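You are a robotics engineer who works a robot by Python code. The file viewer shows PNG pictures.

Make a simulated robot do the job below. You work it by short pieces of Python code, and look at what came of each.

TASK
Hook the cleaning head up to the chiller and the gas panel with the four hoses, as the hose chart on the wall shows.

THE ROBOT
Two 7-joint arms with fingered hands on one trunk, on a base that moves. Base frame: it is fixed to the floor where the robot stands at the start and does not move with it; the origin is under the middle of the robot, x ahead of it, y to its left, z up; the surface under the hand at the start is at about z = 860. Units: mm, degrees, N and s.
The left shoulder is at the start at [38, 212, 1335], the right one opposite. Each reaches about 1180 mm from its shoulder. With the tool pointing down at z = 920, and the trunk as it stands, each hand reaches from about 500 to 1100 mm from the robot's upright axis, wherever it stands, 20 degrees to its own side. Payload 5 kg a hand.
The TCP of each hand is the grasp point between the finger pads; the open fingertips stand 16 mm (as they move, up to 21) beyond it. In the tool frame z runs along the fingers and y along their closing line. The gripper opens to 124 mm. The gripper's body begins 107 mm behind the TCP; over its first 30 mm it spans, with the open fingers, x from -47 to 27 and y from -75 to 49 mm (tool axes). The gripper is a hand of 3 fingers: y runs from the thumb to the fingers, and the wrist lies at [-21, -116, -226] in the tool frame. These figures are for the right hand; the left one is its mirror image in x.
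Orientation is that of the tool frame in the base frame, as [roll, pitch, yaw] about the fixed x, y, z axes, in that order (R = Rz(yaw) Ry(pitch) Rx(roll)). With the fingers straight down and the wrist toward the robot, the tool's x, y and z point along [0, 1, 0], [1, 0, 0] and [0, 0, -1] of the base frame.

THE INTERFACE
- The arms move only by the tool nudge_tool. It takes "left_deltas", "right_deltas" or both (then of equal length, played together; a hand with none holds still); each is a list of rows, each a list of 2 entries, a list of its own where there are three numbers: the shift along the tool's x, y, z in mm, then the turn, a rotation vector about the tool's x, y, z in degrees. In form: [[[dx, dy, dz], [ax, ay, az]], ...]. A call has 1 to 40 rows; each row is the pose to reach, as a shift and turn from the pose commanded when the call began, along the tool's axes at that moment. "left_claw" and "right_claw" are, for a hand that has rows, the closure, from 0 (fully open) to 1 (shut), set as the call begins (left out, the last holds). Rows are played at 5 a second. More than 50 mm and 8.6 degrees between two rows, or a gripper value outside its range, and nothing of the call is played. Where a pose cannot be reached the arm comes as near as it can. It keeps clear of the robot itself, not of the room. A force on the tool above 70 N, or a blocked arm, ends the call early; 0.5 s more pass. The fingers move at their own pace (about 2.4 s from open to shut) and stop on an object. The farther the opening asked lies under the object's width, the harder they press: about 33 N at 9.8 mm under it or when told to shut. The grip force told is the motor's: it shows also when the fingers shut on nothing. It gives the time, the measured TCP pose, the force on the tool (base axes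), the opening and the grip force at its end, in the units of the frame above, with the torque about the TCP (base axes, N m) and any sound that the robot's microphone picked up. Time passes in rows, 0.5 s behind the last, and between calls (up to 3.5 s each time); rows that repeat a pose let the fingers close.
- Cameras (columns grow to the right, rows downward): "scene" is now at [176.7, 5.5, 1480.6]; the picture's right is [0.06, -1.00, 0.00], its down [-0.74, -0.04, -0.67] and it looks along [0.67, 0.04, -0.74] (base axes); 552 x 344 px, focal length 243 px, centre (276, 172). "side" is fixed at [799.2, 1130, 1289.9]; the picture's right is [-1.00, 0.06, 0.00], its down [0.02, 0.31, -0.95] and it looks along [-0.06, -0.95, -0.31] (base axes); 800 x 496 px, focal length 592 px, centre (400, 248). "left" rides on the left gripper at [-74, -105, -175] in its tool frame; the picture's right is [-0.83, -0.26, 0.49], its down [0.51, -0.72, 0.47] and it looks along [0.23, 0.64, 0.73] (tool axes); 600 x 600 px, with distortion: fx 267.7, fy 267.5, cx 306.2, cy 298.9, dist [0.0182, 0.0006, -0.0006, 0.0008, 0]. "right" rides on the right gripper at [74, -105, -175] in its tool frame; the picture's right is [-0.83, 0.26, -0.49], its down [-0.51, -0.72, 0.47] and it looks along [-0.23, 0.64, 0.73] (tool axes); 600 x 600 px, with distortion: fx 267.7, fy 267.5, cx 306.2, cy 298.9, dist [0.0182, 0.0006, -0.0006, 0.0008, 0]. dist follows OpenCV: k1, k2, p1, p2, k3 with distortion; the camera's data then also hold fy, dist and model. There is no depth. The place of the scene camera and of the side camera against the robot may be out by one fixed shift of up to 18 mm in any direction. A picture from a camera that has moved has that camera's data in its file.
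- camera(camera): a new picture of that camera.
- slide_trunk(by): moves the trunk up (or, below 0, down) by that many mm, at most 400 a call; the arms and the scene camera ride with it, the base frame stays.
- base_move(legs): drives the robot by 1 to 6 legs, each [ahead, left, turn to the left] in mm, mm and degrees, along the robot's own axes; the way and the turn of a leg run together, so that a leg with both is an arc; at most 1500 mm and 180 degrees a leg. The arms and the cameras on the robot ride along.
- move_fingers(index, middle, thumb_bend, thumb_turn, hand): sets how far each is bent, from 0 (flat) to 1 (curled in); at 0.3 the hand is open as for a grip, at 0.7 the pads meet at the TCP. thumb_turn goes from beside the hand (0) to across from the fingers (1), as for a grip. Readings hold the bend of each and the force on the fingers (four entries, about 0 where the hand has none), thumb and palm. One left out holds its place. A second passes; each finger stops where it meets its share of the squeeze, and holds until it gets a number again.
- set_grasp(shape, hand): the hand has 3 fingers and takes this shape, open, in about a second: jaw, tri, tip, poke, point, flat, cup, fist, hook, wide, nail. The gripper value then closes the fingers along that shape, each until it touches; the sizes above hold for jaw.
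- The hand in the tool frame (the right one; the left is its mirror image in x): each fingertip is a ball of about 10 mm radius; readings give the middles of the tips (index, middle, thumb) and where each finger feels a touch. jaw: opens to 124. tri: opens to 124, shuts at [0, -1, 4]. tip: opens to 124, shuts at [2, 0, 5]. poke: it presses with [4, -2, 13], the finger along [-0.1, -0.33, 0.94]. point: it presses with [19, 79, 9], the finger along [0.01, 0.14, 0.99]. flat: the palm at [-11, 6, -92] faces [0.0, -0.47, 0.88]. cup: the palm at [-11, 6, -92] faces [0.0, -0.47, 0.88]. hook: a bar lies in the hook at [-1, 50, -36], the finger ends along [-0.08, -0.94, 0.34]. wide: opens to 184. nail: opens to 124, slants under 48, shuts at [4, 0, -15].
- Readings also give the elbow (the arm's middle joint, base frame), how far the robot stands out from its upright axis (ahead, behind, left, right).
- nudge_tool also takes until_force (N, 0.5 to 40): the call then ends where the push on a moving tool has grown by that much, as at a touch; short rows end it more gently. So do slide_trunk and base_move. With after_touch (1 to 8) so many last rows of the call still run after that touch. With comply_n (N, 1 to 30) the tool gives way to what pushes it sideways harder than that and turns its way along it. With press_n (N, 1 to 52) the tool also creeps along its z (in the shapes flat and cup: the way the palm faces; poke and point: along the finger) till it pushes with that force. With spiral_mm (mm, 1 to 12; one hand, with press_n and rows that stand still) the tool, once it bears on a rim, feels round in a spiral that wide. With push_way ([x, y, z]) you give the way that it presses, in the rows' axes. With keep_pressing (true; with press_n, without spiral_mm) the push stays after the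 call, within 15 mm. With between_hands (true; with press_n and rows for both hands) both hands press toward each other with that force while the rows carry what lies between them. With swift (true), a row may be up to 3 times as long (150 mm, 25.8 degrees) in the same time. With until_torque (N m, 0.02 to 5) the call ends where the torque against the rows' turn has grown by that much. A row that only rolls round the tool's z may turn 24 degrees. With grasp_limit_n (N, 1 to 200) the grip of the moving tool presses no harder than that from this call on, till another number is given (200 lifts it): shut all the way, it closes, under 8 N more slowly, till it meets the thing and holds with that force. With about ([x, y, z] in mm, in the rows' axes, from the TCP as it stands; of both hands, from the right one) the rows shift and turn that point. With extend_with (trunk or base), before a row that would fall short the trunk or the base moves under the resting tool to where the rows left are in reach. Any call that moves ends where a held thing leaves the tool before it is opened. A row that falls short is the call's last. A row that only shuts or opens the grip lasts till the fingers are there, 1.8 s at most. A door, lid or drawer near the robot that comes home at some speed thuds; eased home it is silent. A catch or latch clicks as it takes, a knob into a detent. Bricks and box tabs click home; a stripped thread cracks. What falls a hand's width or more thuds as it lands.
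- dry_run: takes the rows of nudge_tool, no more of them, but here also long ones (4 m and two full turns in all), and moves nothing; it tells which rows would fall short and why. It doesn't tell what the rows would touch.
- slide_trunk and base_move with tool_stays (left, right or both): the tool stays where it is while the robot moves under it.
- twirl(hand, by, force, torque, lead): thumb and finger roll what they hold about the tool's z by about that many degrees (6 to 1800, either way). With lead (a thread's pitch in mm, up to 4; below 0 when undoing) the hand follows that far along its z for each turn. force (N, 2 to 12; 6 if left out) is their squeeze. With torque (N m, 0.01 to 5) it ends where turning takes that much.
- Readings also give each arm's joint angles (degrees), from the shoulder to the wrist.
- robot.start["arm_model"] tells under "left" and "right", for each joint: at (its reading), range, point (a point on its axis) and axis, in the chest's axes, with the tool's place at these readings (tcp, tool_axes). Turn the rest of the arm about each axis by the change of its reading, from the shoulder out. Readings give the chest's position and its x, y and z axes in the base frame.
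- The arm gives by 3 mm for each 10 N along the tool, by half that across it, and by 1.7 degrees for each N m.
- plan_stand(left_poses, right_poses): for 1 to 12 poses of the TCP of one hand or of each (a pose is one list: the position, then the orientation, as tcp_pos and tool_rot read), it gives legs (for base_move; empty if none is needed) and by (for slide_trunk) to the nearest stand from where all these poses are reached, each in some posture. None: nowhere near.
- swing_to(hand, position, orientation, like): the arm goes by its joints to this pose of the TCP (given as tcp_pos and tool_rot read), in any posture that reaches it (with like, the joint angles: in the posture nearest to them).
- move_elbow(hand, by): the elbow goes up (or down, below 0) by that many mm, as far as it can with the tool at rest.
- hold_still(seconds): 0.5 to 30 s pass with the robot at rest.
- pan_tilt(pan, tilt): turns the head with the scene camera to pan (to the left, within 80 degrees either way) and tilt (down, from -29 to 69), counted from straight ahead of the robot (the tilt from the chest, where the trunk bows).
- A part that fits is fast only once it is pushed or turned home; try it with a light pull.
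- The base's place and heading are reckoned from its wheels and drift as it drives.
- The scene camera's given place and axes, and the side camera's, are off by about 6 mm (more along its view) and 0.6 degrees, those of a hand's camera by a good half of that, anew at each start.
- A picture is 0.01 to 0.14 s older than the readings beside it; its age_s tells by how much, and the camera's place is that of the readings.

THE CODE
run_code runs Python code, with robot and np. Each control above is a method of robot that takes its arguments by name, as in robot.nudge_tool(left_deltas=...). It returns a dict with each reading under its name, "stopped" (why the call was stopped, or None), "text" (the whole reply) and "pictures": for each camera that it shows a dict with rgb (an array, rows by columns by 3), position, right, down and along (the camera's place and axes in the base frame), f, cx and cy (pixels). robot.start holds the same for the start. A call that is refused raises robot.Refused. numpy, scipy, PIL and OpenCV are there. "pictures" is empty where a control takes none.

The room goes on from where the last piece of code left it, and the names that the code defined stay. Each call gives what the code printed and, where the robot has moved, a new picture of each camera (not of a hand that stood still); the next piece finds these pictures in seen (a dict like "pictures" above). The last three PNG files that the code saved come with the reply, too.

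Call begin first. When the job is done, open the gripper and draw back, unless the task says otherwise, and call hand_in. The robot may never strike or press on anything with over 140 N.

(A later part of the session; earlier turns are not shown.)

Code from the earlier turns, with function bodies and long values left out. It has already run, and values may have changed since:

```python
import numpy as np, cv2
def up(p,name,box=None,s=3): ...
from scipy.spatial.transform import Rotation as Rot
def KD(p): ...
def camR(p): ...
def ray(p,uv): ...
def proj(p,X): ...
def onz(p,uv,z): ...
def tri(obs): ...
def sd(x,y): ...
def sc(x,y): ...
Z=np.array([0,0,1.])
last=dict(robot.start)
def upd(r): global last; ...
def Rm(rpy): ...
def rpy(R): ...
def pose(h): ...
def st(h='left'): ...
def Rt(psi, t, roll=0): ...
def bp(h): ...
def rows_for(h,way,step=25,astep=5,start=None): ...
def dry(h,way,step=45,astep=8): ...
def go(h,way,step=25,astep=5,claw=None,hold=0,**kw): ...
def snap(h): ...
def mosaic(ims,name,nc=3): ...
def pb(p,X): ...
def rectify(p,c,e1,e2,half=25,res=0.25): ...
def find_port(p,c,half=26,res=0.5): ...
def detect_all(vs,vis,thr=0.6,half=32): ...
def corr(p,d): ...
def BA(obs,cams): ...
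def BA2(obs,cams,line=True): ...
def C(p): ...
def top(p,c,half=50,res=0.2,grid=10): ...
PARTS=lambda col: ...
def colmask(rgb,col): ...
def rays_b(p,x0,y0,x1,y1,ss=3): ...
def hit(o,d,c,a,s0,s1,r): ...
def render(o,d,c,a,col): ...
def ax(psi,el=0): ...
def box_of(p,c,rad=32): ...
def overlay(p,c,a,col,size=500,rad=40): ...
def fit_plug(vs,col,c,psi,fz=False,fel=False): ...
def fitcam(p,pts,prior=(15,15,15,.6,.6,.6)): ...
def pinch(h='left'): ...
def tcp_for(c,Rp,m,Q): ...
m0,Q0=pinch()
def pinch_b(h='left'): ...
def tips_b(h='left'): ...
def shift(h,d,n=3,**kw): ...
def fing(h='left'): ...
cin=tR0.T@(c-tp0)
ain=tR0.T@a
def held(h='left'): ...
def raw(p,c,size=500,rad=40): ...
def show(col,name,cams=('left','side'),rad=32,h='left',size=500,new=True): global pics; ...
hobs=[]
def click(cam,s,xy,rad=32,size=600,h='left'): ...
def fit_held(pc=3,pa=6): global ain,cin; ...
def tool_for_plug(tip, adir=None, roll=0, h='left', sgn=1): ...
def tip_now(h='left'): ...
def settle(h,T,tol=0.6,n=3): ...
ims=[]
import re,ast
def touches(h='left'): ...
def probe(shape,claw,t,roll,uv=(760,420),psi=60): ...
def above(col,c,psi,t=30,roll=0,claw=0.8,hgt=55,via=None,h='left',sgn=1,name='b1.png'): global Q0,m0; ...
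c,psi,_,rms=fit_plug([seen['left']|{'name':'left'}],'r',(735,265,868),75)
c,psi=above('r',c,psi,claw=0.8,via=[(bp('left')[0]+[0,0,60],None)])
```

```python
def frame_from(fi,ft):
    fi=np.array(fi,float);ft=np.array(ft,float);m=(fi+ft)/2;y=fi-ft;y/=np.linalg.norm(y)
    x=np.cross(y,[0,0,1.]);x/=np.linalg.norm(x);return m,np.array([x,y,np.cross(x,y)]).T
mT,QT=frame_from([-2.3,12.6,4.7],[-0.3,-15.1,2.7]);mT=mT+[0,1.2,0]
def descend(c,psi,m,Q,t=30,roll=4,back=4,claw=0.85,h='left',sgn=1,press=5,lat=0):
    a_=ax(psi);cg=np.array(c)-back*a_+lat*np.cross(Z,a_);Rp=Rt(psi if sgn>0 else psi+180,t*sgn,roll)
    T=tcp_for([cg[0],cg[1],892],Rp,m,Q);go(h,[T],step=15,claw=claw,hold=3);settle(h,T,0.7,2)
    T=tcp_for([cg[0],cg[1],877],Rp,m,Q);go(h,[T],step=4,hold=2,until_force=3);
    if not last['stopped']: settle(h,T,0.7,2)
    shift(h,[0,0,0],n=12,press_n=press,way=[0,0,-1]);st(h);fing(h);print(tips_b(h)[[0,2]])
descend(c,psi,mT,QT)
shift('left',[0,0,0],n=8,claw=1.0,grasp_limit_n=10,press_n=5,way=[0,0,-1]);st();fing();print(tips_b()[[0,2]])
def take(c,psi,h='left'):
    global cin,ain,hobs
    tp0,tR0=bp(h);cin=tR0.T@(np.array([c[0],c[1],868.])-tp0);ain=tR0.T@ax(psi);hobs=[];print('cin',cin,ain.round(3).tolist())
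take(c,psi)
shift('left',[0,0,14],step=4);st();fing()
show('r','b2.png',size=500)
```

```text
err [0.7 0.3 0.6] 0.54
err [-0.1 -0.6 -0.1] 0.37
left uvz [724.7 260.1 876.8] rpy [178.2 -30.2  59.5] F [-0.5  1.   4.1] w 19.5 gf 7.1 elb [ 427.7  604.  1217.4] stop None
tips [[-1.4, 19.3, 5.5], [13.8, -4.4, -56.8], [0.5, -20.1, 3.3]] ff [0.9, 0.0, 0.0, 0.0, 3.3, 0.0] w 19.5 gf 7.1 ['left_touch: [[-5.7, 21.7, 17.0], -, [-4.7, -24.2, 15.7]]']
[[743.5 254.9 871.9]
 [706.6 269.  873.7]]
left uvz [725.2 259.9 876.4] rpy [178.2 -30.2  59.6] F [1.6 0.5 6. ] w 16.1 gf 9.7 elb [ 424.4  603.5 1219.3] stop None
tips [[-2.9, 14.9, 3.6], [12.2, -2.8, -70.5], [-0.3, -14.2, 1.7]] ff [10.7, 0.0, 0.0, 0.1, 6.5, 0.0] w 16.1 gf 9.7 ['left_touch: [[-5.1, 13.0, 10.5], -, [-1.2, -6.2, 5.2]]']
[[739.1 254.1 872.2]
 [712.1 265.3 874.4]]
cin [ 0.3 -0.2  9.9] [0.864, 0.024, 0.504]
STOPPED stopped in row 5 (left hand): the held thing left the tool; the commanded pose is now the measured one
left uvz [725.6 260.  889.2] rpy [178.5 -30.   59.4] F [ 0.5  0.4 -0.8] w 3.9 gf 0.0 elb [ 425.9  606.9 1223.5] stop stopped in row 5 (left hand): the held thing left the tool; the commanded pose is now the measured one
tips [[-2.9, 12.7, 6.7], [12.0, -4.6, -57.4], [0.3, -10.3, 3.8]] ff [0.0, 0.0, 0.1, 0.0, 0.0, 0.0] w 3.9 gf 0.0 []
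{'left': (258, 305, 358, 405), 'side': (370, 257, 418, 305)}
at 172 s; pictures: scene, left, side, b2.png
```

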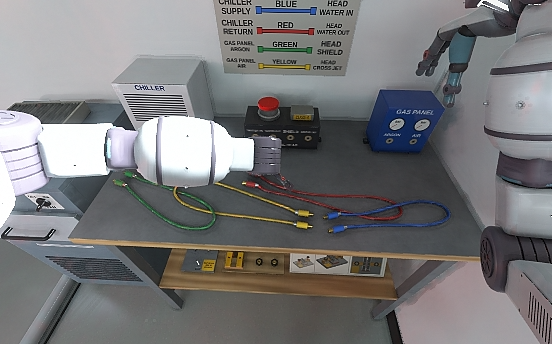

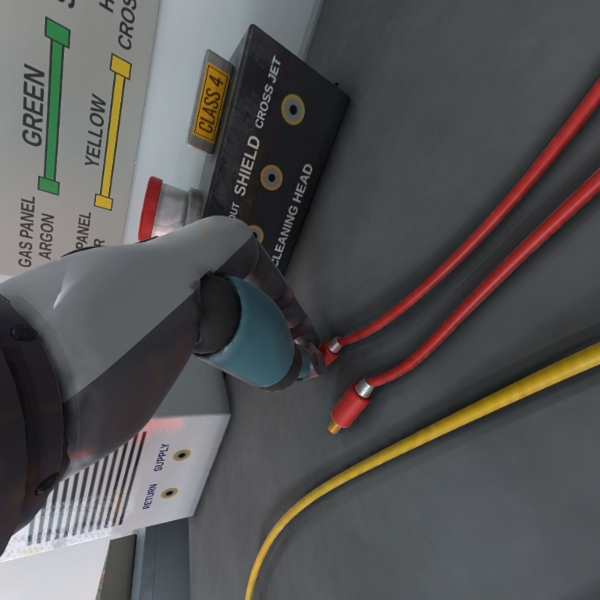

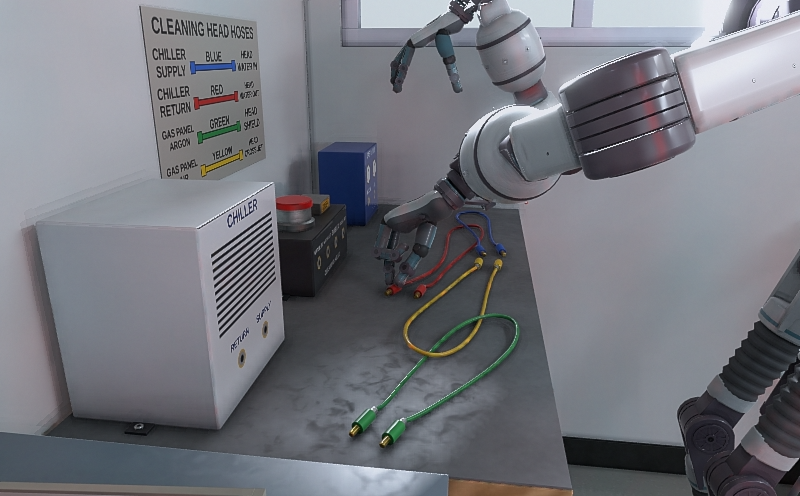

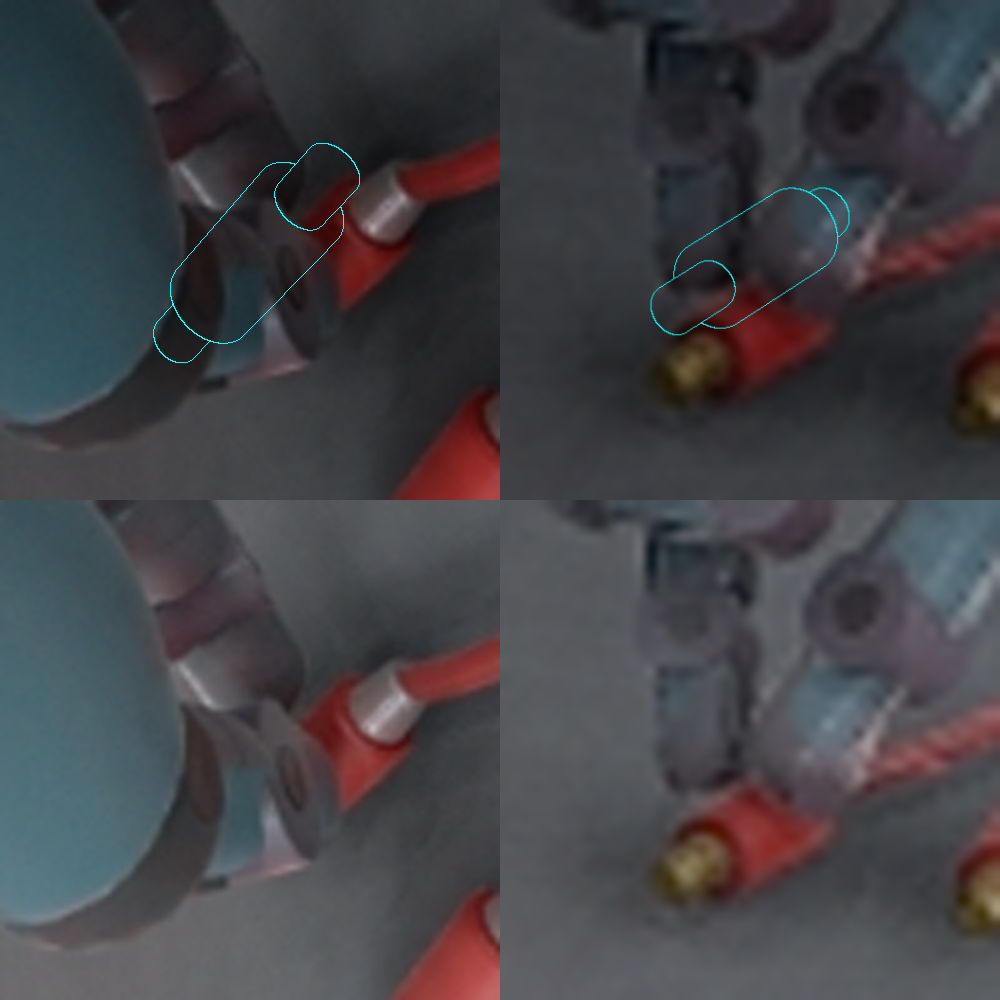

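```python
shift('left',[0,0,40],claw=0.82,n=3)
c,psi=above('r',c,psi,claw=0.85)
descend(c,psi,mT,QT,press=2)
shift('left',[0,0,0],n=8,claw=1.0,grasp_limit_n=12);st();fing();print(tips_b()[[0,2]])
take(c,psi)
shift('left',[0,0,1],n=4);st();fing()
show('r','b2.png',size=500)
```

```text
left uvz [725.6 263.6 925.9] rpy [177.3 -29.9  60.1] F [ 0.8 -0.  -0.1] w 16.8 gf 0.0 elb [ 425.9  616.2 1238.2] stop None
plug [725.4 266.5 868. ] 68.5 0.206
err [-0.  -0.2 -1.3] 0.14
err [ 0.7 -0.3  1. ] 0.07
left uvz [723.3 260.9 876.8] rpy [178.1 -29.9  59.8] F [-1.1 -0.9  1.4] w 16.8 gf 0.6 elb [ 422.1  608.6 1214.2] stop None
tips [[-1.8, 17.0, 5.5], [12.2, -3.9, -64.4], [0.1, -18.4, 3.0]] ff [0.4, 0.1, 0.0, 0.1, 1.2, 0.0] w 16.8 gf 0.6 ['left_touch: [[-5.8, 20.0, 17.4], -, [-3.9, -22.0, 15.6]]']
[[739.8 256.1 871.6]
 [706.6 268.6 873.7]]
left uvz [723.6 261.  876.8] rpy [178.1 -29.9  59.8] F [0.1 0.1 1.7] w 16.0 gf 5.2 elb [ 422.1  608.6 1214.2] stop None
tips [[-2.8, 14.8, 3.6], [12.5, -2.7, -70.6], [0.1, -15.3, 3.1]] ff [3.3, 0.1, 0.0, 0.0, 3.1, 0.0] w 16.0 gf 5.2 ['left_touch: [[-3.9, 8.4, 8.1], -, [-2.6, -7.1, 6.3]]']
[[737.4 255.3 872.7]
 [709.8 267.7 873.7]]
cin [ 0.6 -0.4 10.5] [0.866, 0.028, 0.499]
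left uvz [723.6 261.  876.9] rpy [178.1 -29.9  59.8] F [ 0.5  1.  -0.2] w 16.0 gf 5.5 elb [ 422.1  608.6 1214.2] stop None
tips [[-2.8, 14.8, 3.6], [12.5, -2.7, -70.6], [0.1, -15.3, 3.1]] ff [2.9, 0.1, 0.0, 0.1, 3.0, 0.0] w 16.0 gf 5.5 ['left_touch: [[-4.1, 7.8, 6.5], -, [-2.1, -6.7, 6.2]]']
{'left': (260, 303, 360, 403), 'side': (371, 263, 419, 311)}
at 187 s; pictures: scene, left, side, b1.png, b2.png
```

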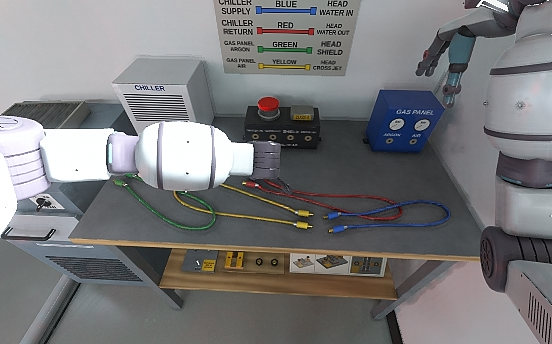

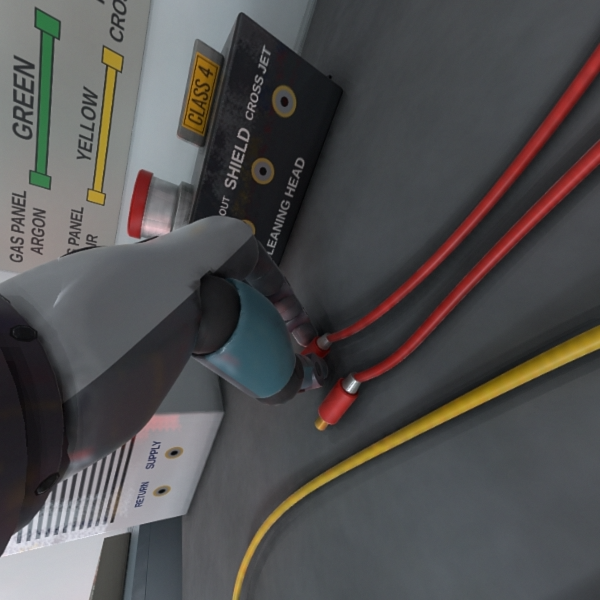

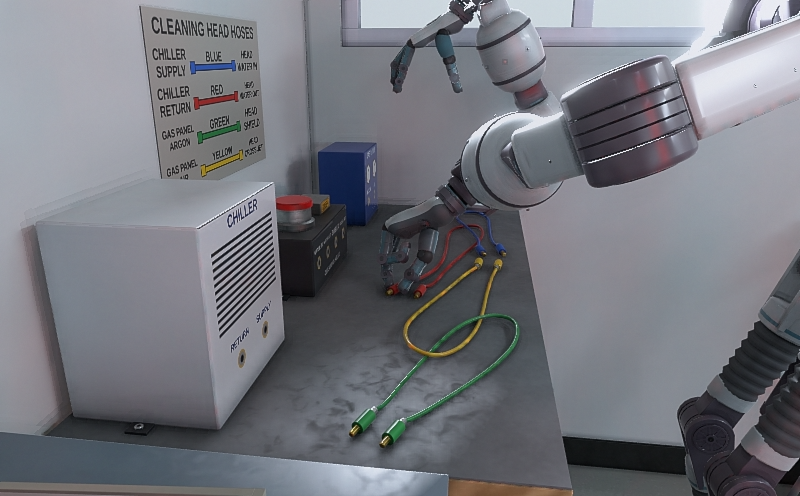

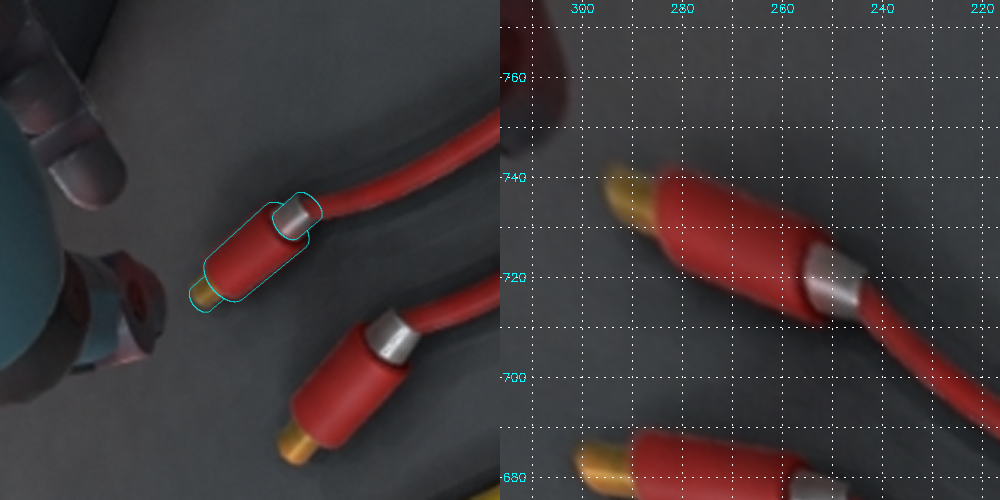

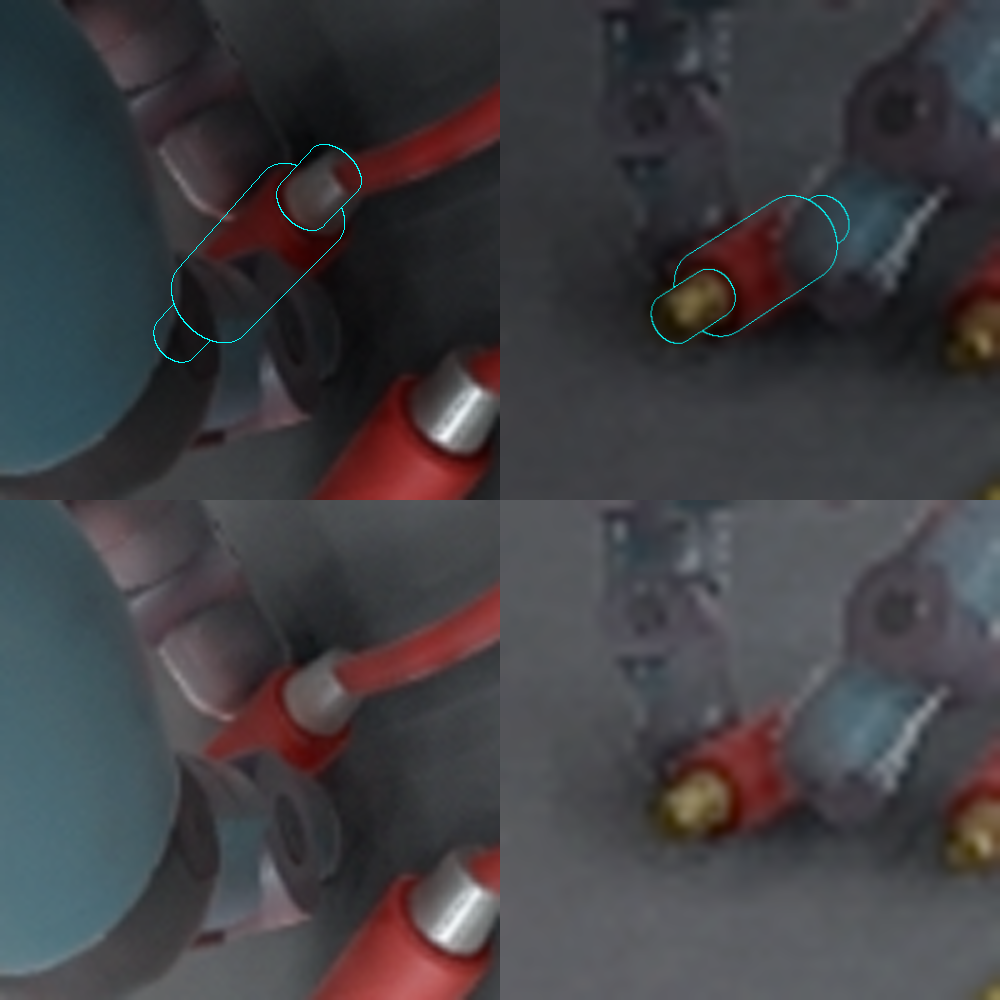

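```python
shift('left',[0,0,12],step=4);st();fing()
ims=[raw(snap('left'),held()[0],400,25)]
for F in (12,12,20):
    shift('left',[0,0,0],n=10,claw=1.0,grasp_limit_n=F);fing();ims.append(raw(snap('left'),held()[0],400,25))
    if last['stopped']:break
mosaic(ims,'b3.png',4)
```

```text
STOPPED stopped in row 5 (left hand): the held thing left the tool; the commanded pose is now the measured one
left uvz [722.9 262.7 888.6] rpy [178.1 -29.9  59.8] F [-0.   0.2 -1.2] w 6.7 gf 0.1 elb [ 420.9  609.1 1219.9] stop stopped in row 5 (left hand): the held thing left the tool; the commanded pose is now the measured one
tips [[-2.7, 14.1, 5.3], [13.2, -3.8, -57.2], [-0.7, -12.5, 2.7]] ff [0.0, 0.0, 0.1, 0.1, 0.1, 0.0] w 6.7 gf 0.1 []
tips [[-3.2, 8.1, 4.7], [13.4, -3.6, -70.7], [0.4, -7.4, 2.9]] ff [0.1, 0.1, 0.0, 0.2, 0.0, 0.1] w 0.0 gf 11.8 []
tips [[-3.2, 8.1, 4.7], [13.4, -3.6, -70.7], [0.4, -7.4, 2.9]] ff [0.0, 0.1, 0.1, 0.0, 0.0, 0.0] w 0.0 gf 11.8 []
tips [[-3.5, 7.2, 6.3], [13.4, -3.8, -64.6], [1.5, -7.8, 4.9]] ff [0.0, 0.1, 0.1, 0.0, 0.0, 0.1] w 0.0 gf 13.1 []
at 196 s; pictures: scene, left, side, b3.png
```

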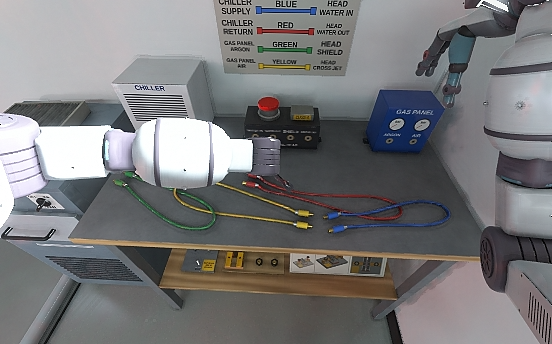

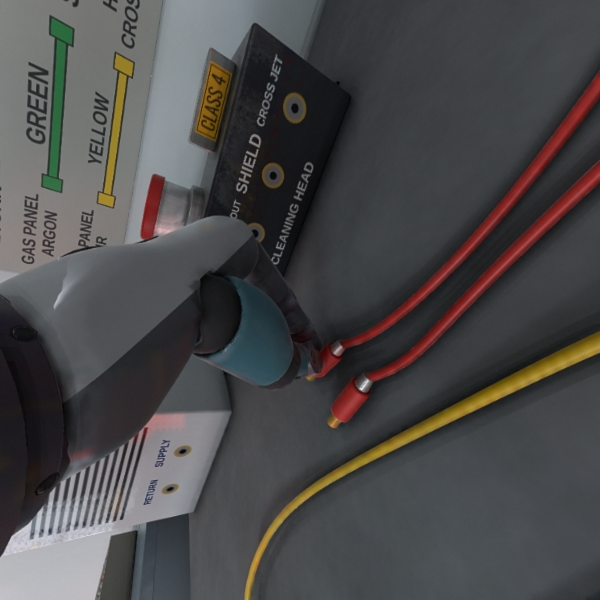

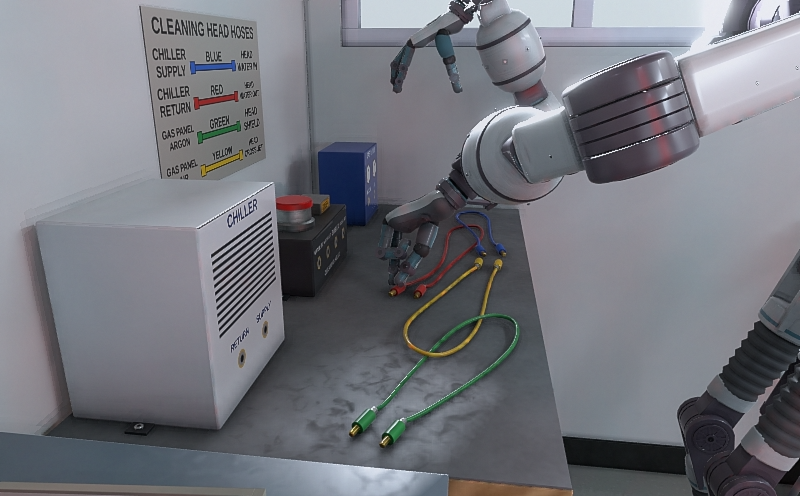

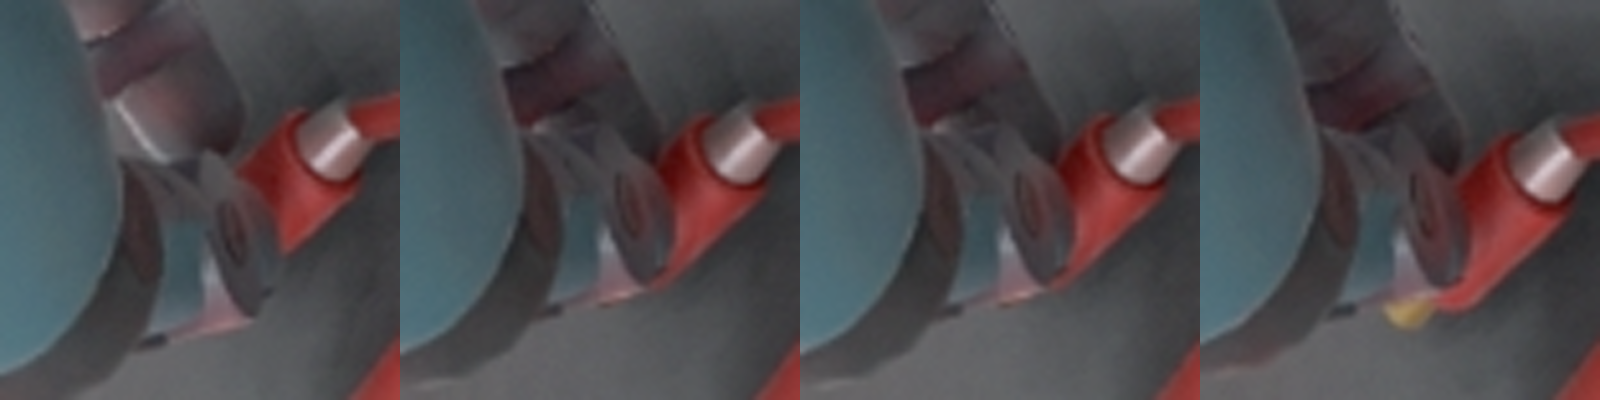

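```python
shift('left',[0,0,40],claw=0.82,n=3)
c,psi=above('r',c,psi,claw=0.84)
descend(c,psi,mT,QT,press=2,claw=0.84)
shift('left',[0,0,0.8],n=8,claw=1.0,grasp_limit_n=8);st();fing()
take(c,psi)
def drag(c2,psi2,h='left',step=8,dz=0,via=[]):
    cc,aa=held(h);p_,R_=bp(h);way=[]
    for cq,pq in via+[(c2,psi2)]:
        dR=Rot.from_rotvec(Z*(np.radians(pq)-np.arctan2(aa[1],aa[0]))).as_matrix()
        way.append((np.array([cq[0],cq[1],cc[2]+dz])+dR@(p_-cc),dR@R_))
    go(h,way,step=step,astep=4,hold=1);st(h);fing(h)
drag((770,250),50)
show('r','b2.png',size=500)
```

```text
left uvz [725.4 263.8 927.8] rpy [174.8 -29.9  61.4] F [-1.   0.  -0.8] w 16.3 gf 0.2 elb [ 418.7  621.3 1230.9] stop None
plug [717.3 266.7 868. ] 69.5 0.209
err [0.2 3.1 0.1] 0.43
err [ 0.3 -0.   0. ] 0.22
left uvz [716.8 260.7 877.4] rpy [178.1 -29.9  60.5] F [0.7 0.2 1.6] w 19.1 gf 0.0 elb [ 420.   607.7 1209.4] stop None
tips [[-1.7, 20.2, 6.2], [13.6, -4.2, -56.6], [-0.2, -20.5, 3.1]] ff [0.1, 0.1, 0.0, 0.0, 0.9, 0.0] w 19.1 gf 0.0 ['left_touch: [-, -, [-5.0, -25.7, 15.0]]']
[[736.6 255.5 871.8]
 [698.  268.7 874. ]]
left uvz [717.5 261.2 877.7] rpy [177.9 -29.9  60.8] F [ 0.6 -0.3  1.2] w 8.0 gf 3.4 elb [ 417.2  608.6 1205.4] stop None
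tips [[-3.5, 13.4, 6.3], [12.7, -4.3, -64.9], [-0.1, -18.1, 4.7]] ff [4.3, 0.1, 0.1, 0.0, 3.1, 0.1] w 8.0 gf 3.4 ['left_touch: [[-4.3, 8.3, 10.5], -, [-2.4, -8.8, 5.4]]']
cin [-0.4 -2.3 10.9] [0.866, 0.024, 0.499]
left uvz [767.8 244.3 877.8] rpy [178.1 -30.   41.2] F [-0.5 -0.3  1.7] w 11.4 gf 3.6 elb [ 418.3  616.3 1228.6] stop None
tips [[-2.8, 13.5, 5.1], [12.8, -3.4, -65.6], [-0.9, -17.0, 2.6]] ff [4.1, 0.1, 0.0, 0.0, 3.5, 0.0] w 11.4 gf 3.6 ['left_touch: [[-4.2, 8.2, 7.9], -, [-1.9, -9.5, 6.1]]']
{'left': (263, 306, 363, 406), 'side': (349, 259, 397, 307)}
at 211 s; pictures: scene, left, side, b1.png, b2.png
```

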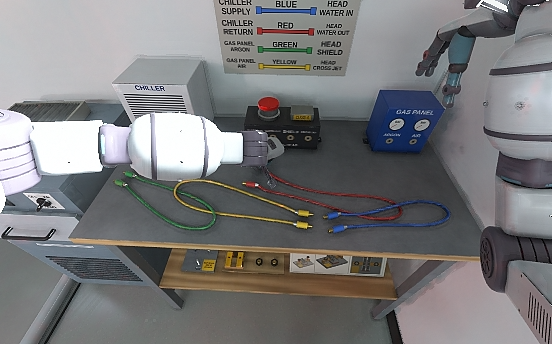

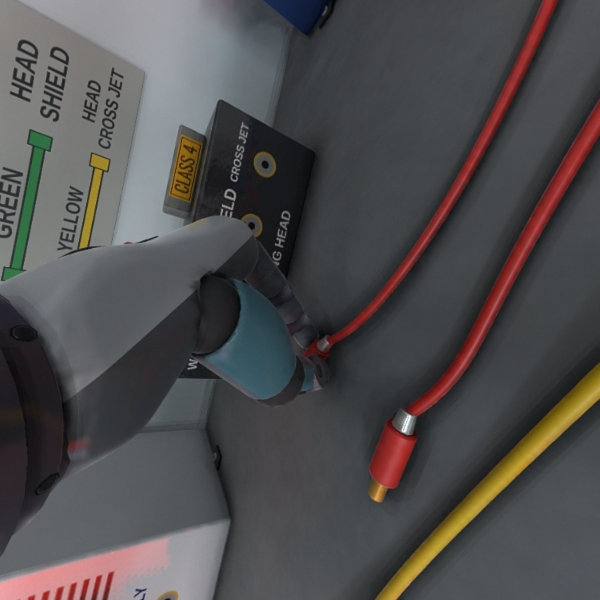

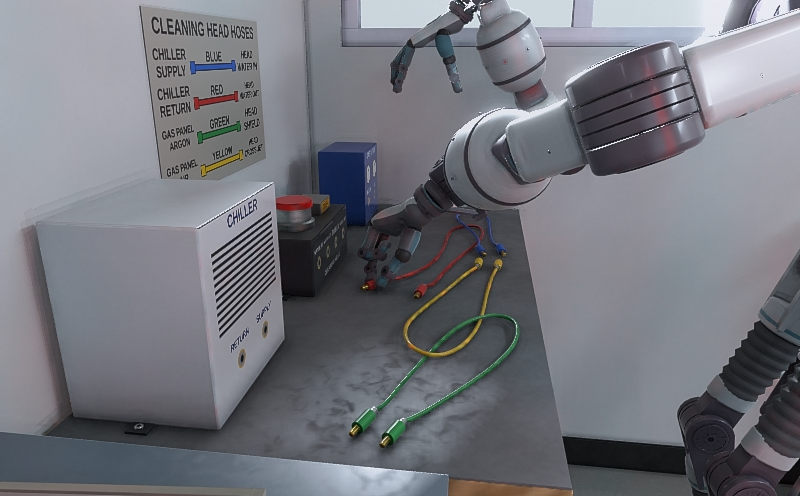

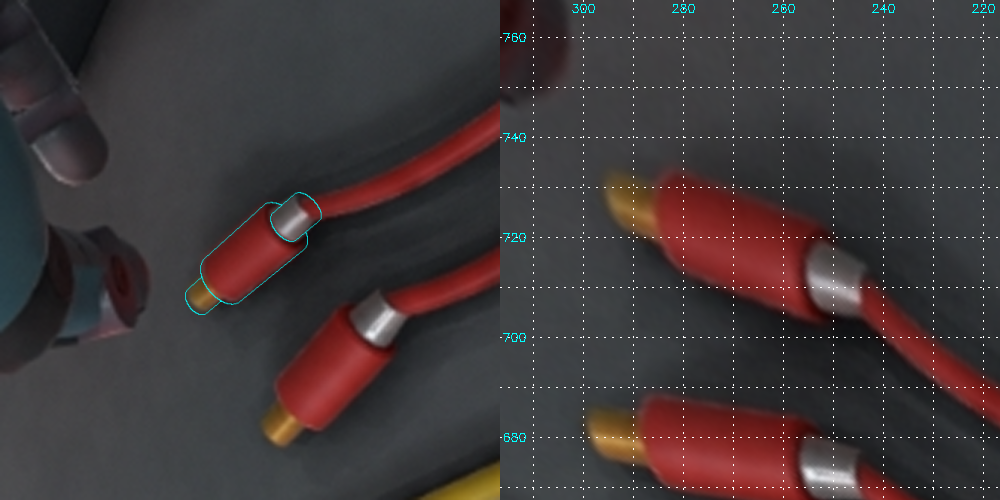

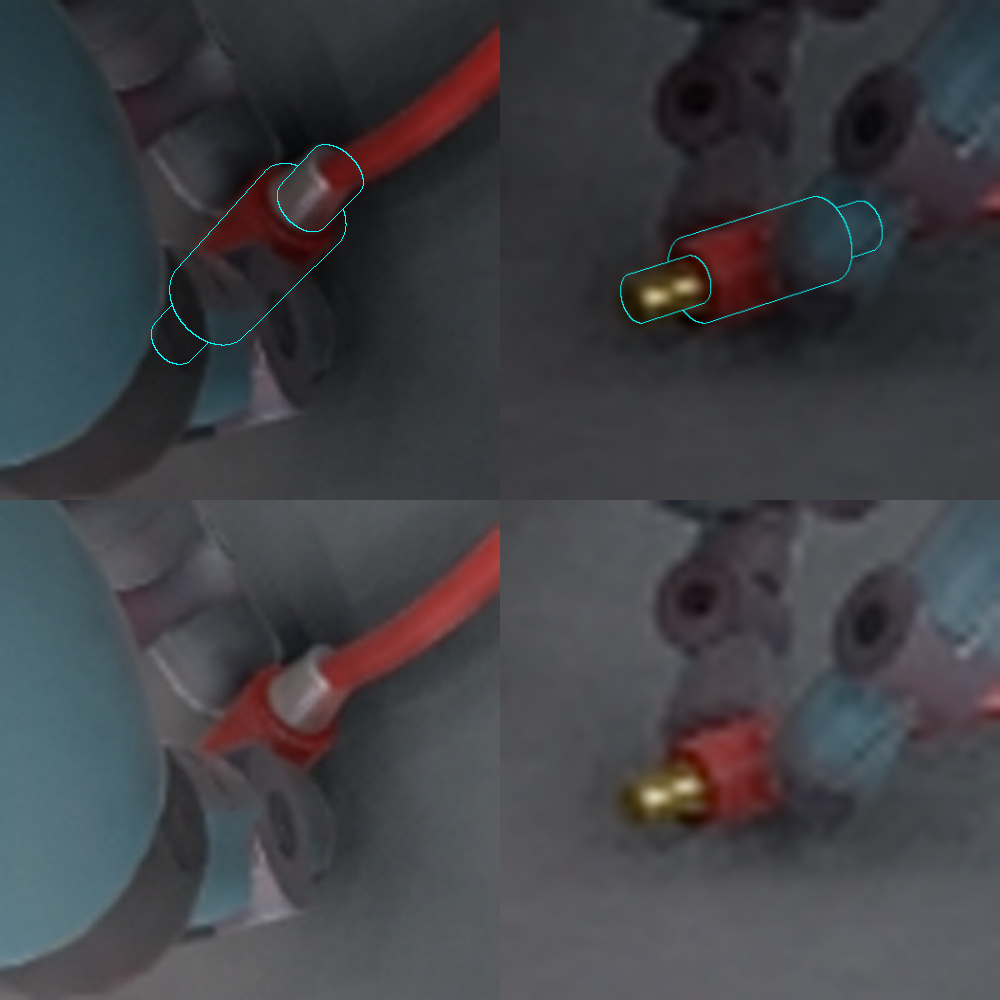

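```python
c=held()[0];psi=50
shift('left',[0,0,0],claw=0.8,n=4);shift('left',[-20,20,90],n=0,step=20)
upd(robot.set_grasp(shape='nail',hand='left'));shift('left',[0,0,0],claw=0.82,n=8);fing()
c,psi=above('r',c,psi,t=33,claw=0.82)
mN,QN=frame_from([-5.3,15.4,-14.4],[-3.2,-16.2,-15.9])
descend(c,psi,mN,QN,t=33,roll=0,back=5,press=2,claw=0.82)
shift('left',[0,0,0.3],n=8,claw=1.0,grasp_limit_n=12);st();fing();print(tips_b()[[0,2]])
take(c,psi)
show('r','b2.png',size=500)
```

```text
tips [[-5.0, 20.9, -14.9], [12.2, -3.7, -56.5], [-2.6, -22.4, -14.9]] ff [0.0, 0.1, 0.0, 0.0, 0.0, 0.0] w 23.5 gf 0.1 []
left uvz [776.4 258.7 911.3] rpy [178.3 -32.9  42.5] F [ 0.6  0.1 -0.2] w 23.5 gf 0.1 elb [ 424.7  621.5 1244.4] stop None
plug [769.5 251.1 868. ] 58.0 0.202
err [ 0.1  1.  -2.4] 0.18
err [-0.9 -0.3  1. ] 0.6
left uvz [771.8 256.2 861.4] rpy [175.3 -32.3  50.8] F [-0.1  1.   3.1] w 23.5 gf 0.1 elb [ 421.5  605.3 1201.2] stop None
tips [[-5.0, 20.9, -14.9], [12.2, -3.7, -56.5], [-1.9, -21.6, -16.4]] ff [0.0, 0.0, 0.0, 0.1, 2.3, 0.1] w 23.5 gf 0.1 ['left_touch: [-, -, [-10.6, -14.5, -6.0]]']
[[783.  235.4 872.7]
 [747.2 258.6 872.7]]
left uvz [772.  255.6 860.6] rpy [175.2 -32.3  50.9] F [-1.2  0.6  3.4] w 9.7 gf 12.2 elb [ 418.7  602.7 1204. ] stop None
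tips [[-5.3, 12.6, -13.9], [11.9, -3.3, -71.1], [-2.9, -18.4, -16.8]] ff [11.4, 0.1, 0.1, 0.1, 9.5, 0.1] w 9.7 gf 12.2 ['left_touch: [[-2.8, 6.3, -8.8], -, [-1.9, -8.6, -10.5]]']
[[776.2 239.3 870.4]
 [749.6 255.5 871.9]]
cin [-0.4  0.7 -9. ] [0.843, 0.026, 0.537]
{'left': (247, 290, 353, 396), 'side': (349, 259, 397, 307)}
at 231 s; pictures: scene, left, side, b1.png, b2.png
```

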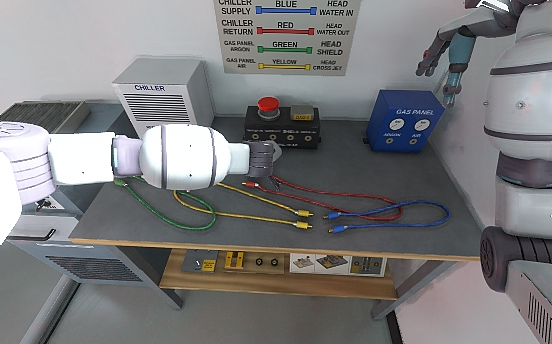

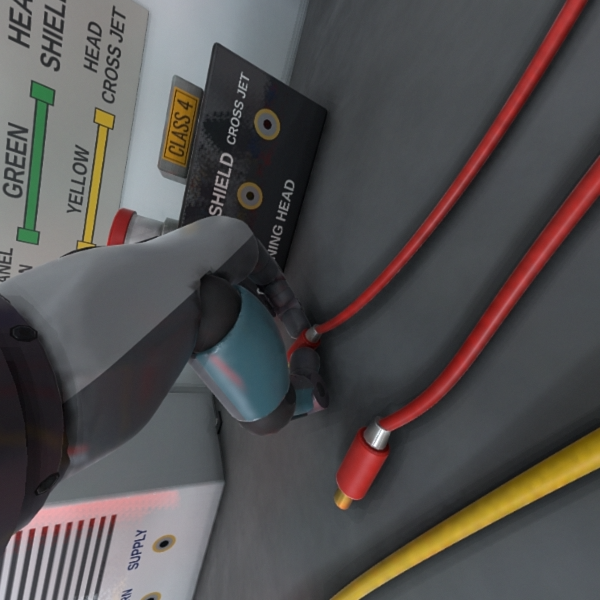

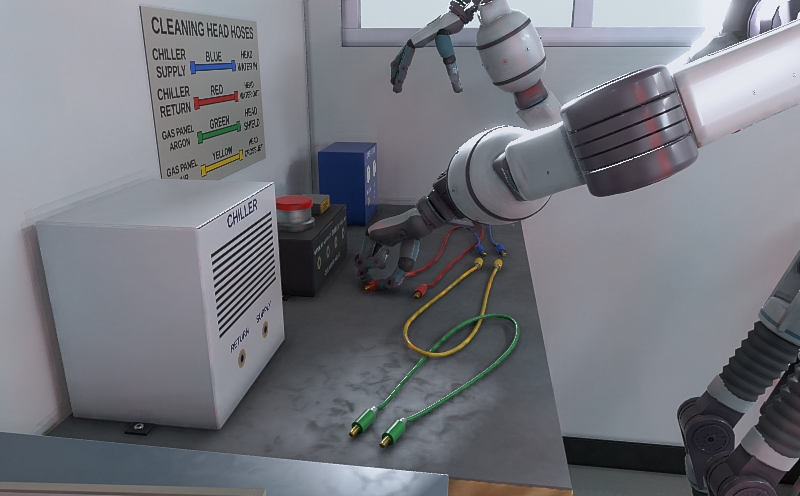

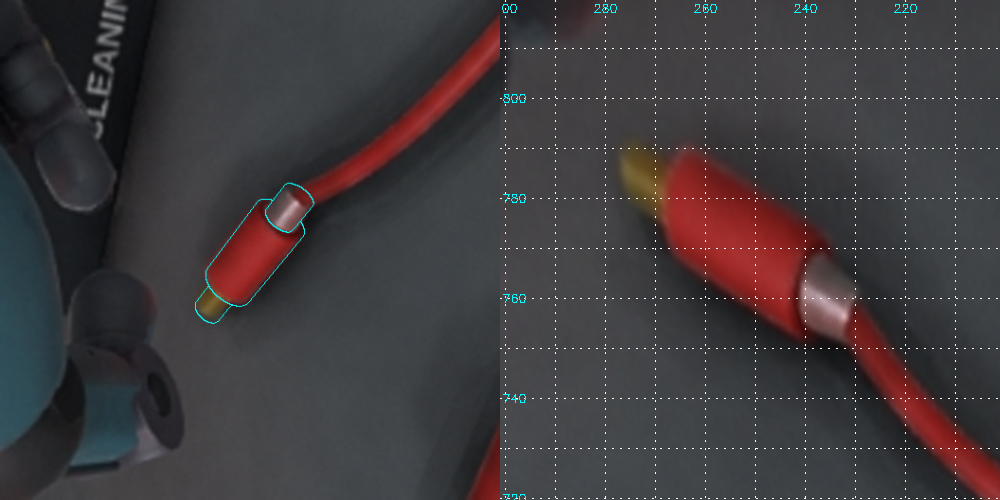

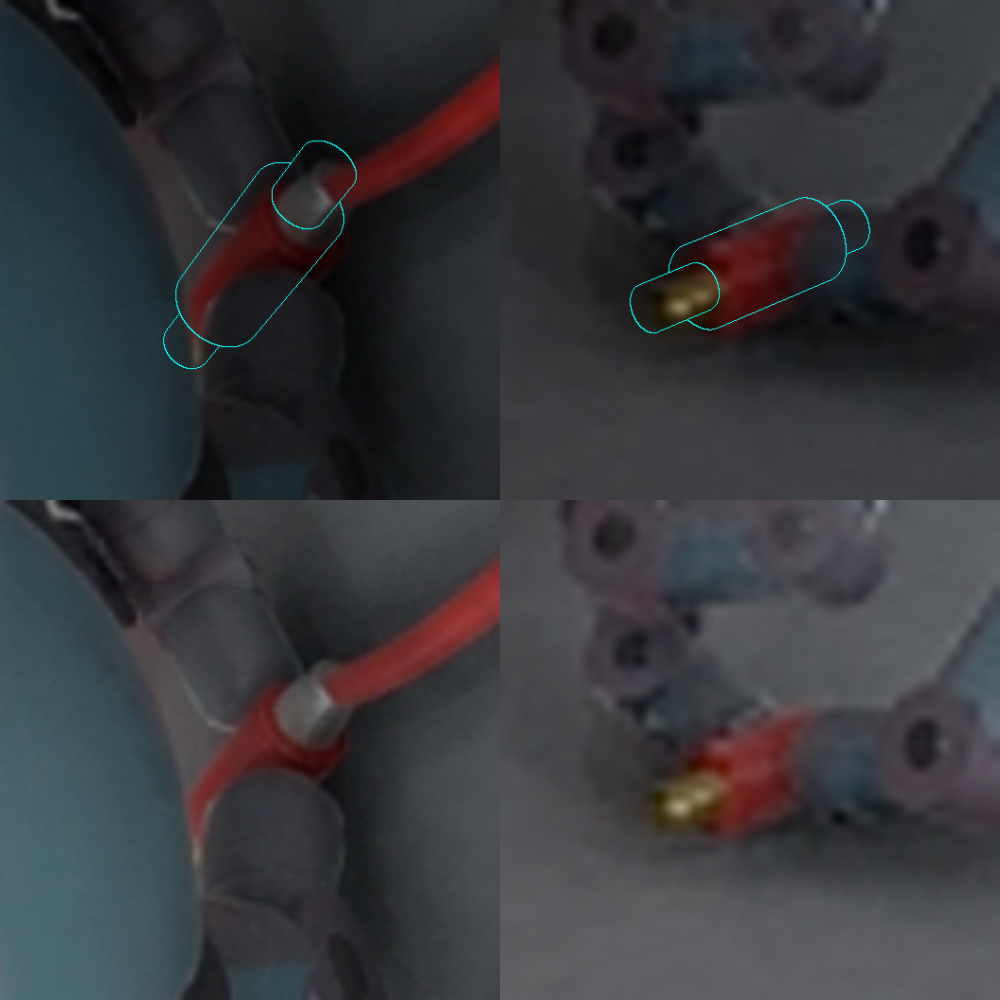

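```python
shift('left',[0,0,15],step=4);st();fing()
ims=[raw(snap('left'),held()[0],400,25)]
for F in (12,18,25):
    if last['stopped']:break
    shift('left',[0,0,0],n=10,claw=1.0,grasp_limit_n=F);fing();ims.append(raw(snap('left'),held()[0],400,25))
mosaic(ims,'b3.png',4)
show('r','b2.png',size=600)
```

```text
left uvz [772.4 256.8 876.6] rpy [175.2 -32.5  51. ] F [ 0.6 -0.1 -0.2] w 9.7 gf 5.7 elb [ 419.   608.6 1211.4] stop None
tips [[-5.7, 13.9, -14.7], [11.8, -2.8, -69.7], [-3.2, -17.9, -17.4]] ff [4.0, 0.0, 0.0, 0.1, 4.0, 0.0] w 9.7 gf 5.7 ['left_touch: [[-4.4, 6.7, -12.5], -, [-5.3, -9.1, -14.2]]']
tips [[-5.7, 13.9, -14.7], [11.8, -2.8, -69.7], [-3.2, -17.9, -17.4]] ff [3.9, 0.0, 0.0, 0.0, 4.0, 0.0] w 9.7 gf 5.7 ['left_touch: [[-3.6, 6.3, -12.1], -, [-4.6, -8.0, -13.9]]']
tips [[-6.2, 13.1, -13.8], [11.8, -2.8, -69.7], [-2.7, -17.2, -15.7]] ff [6.9, 0.0, 0.1, 0.0, 6.9, 0.1] w 8.5 gf 8.6 ['left_touch: [[-4.2, 5.2, -10.8], -, [-2.6, -9.3, -11.3]]']
tips [[-5.1, 12.7, -13.3], [12.6, -3.7, -71.4], [-2.7, -17.2, -15.7]] ff [10.4, 0.1, 0.0, 0.0, 10.4, 0.0] w 7.7 gf 11.9 ['left_touch: [[-1.9, 6.3, -9.6], -, [-2.6, -9.3, -10.3]]']
{'left': (246, 293, 352, 399), 'side': (348, 252, 396, 300)}
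at 240 s; pictures: scene, left, side, b3.png, b2.png
```

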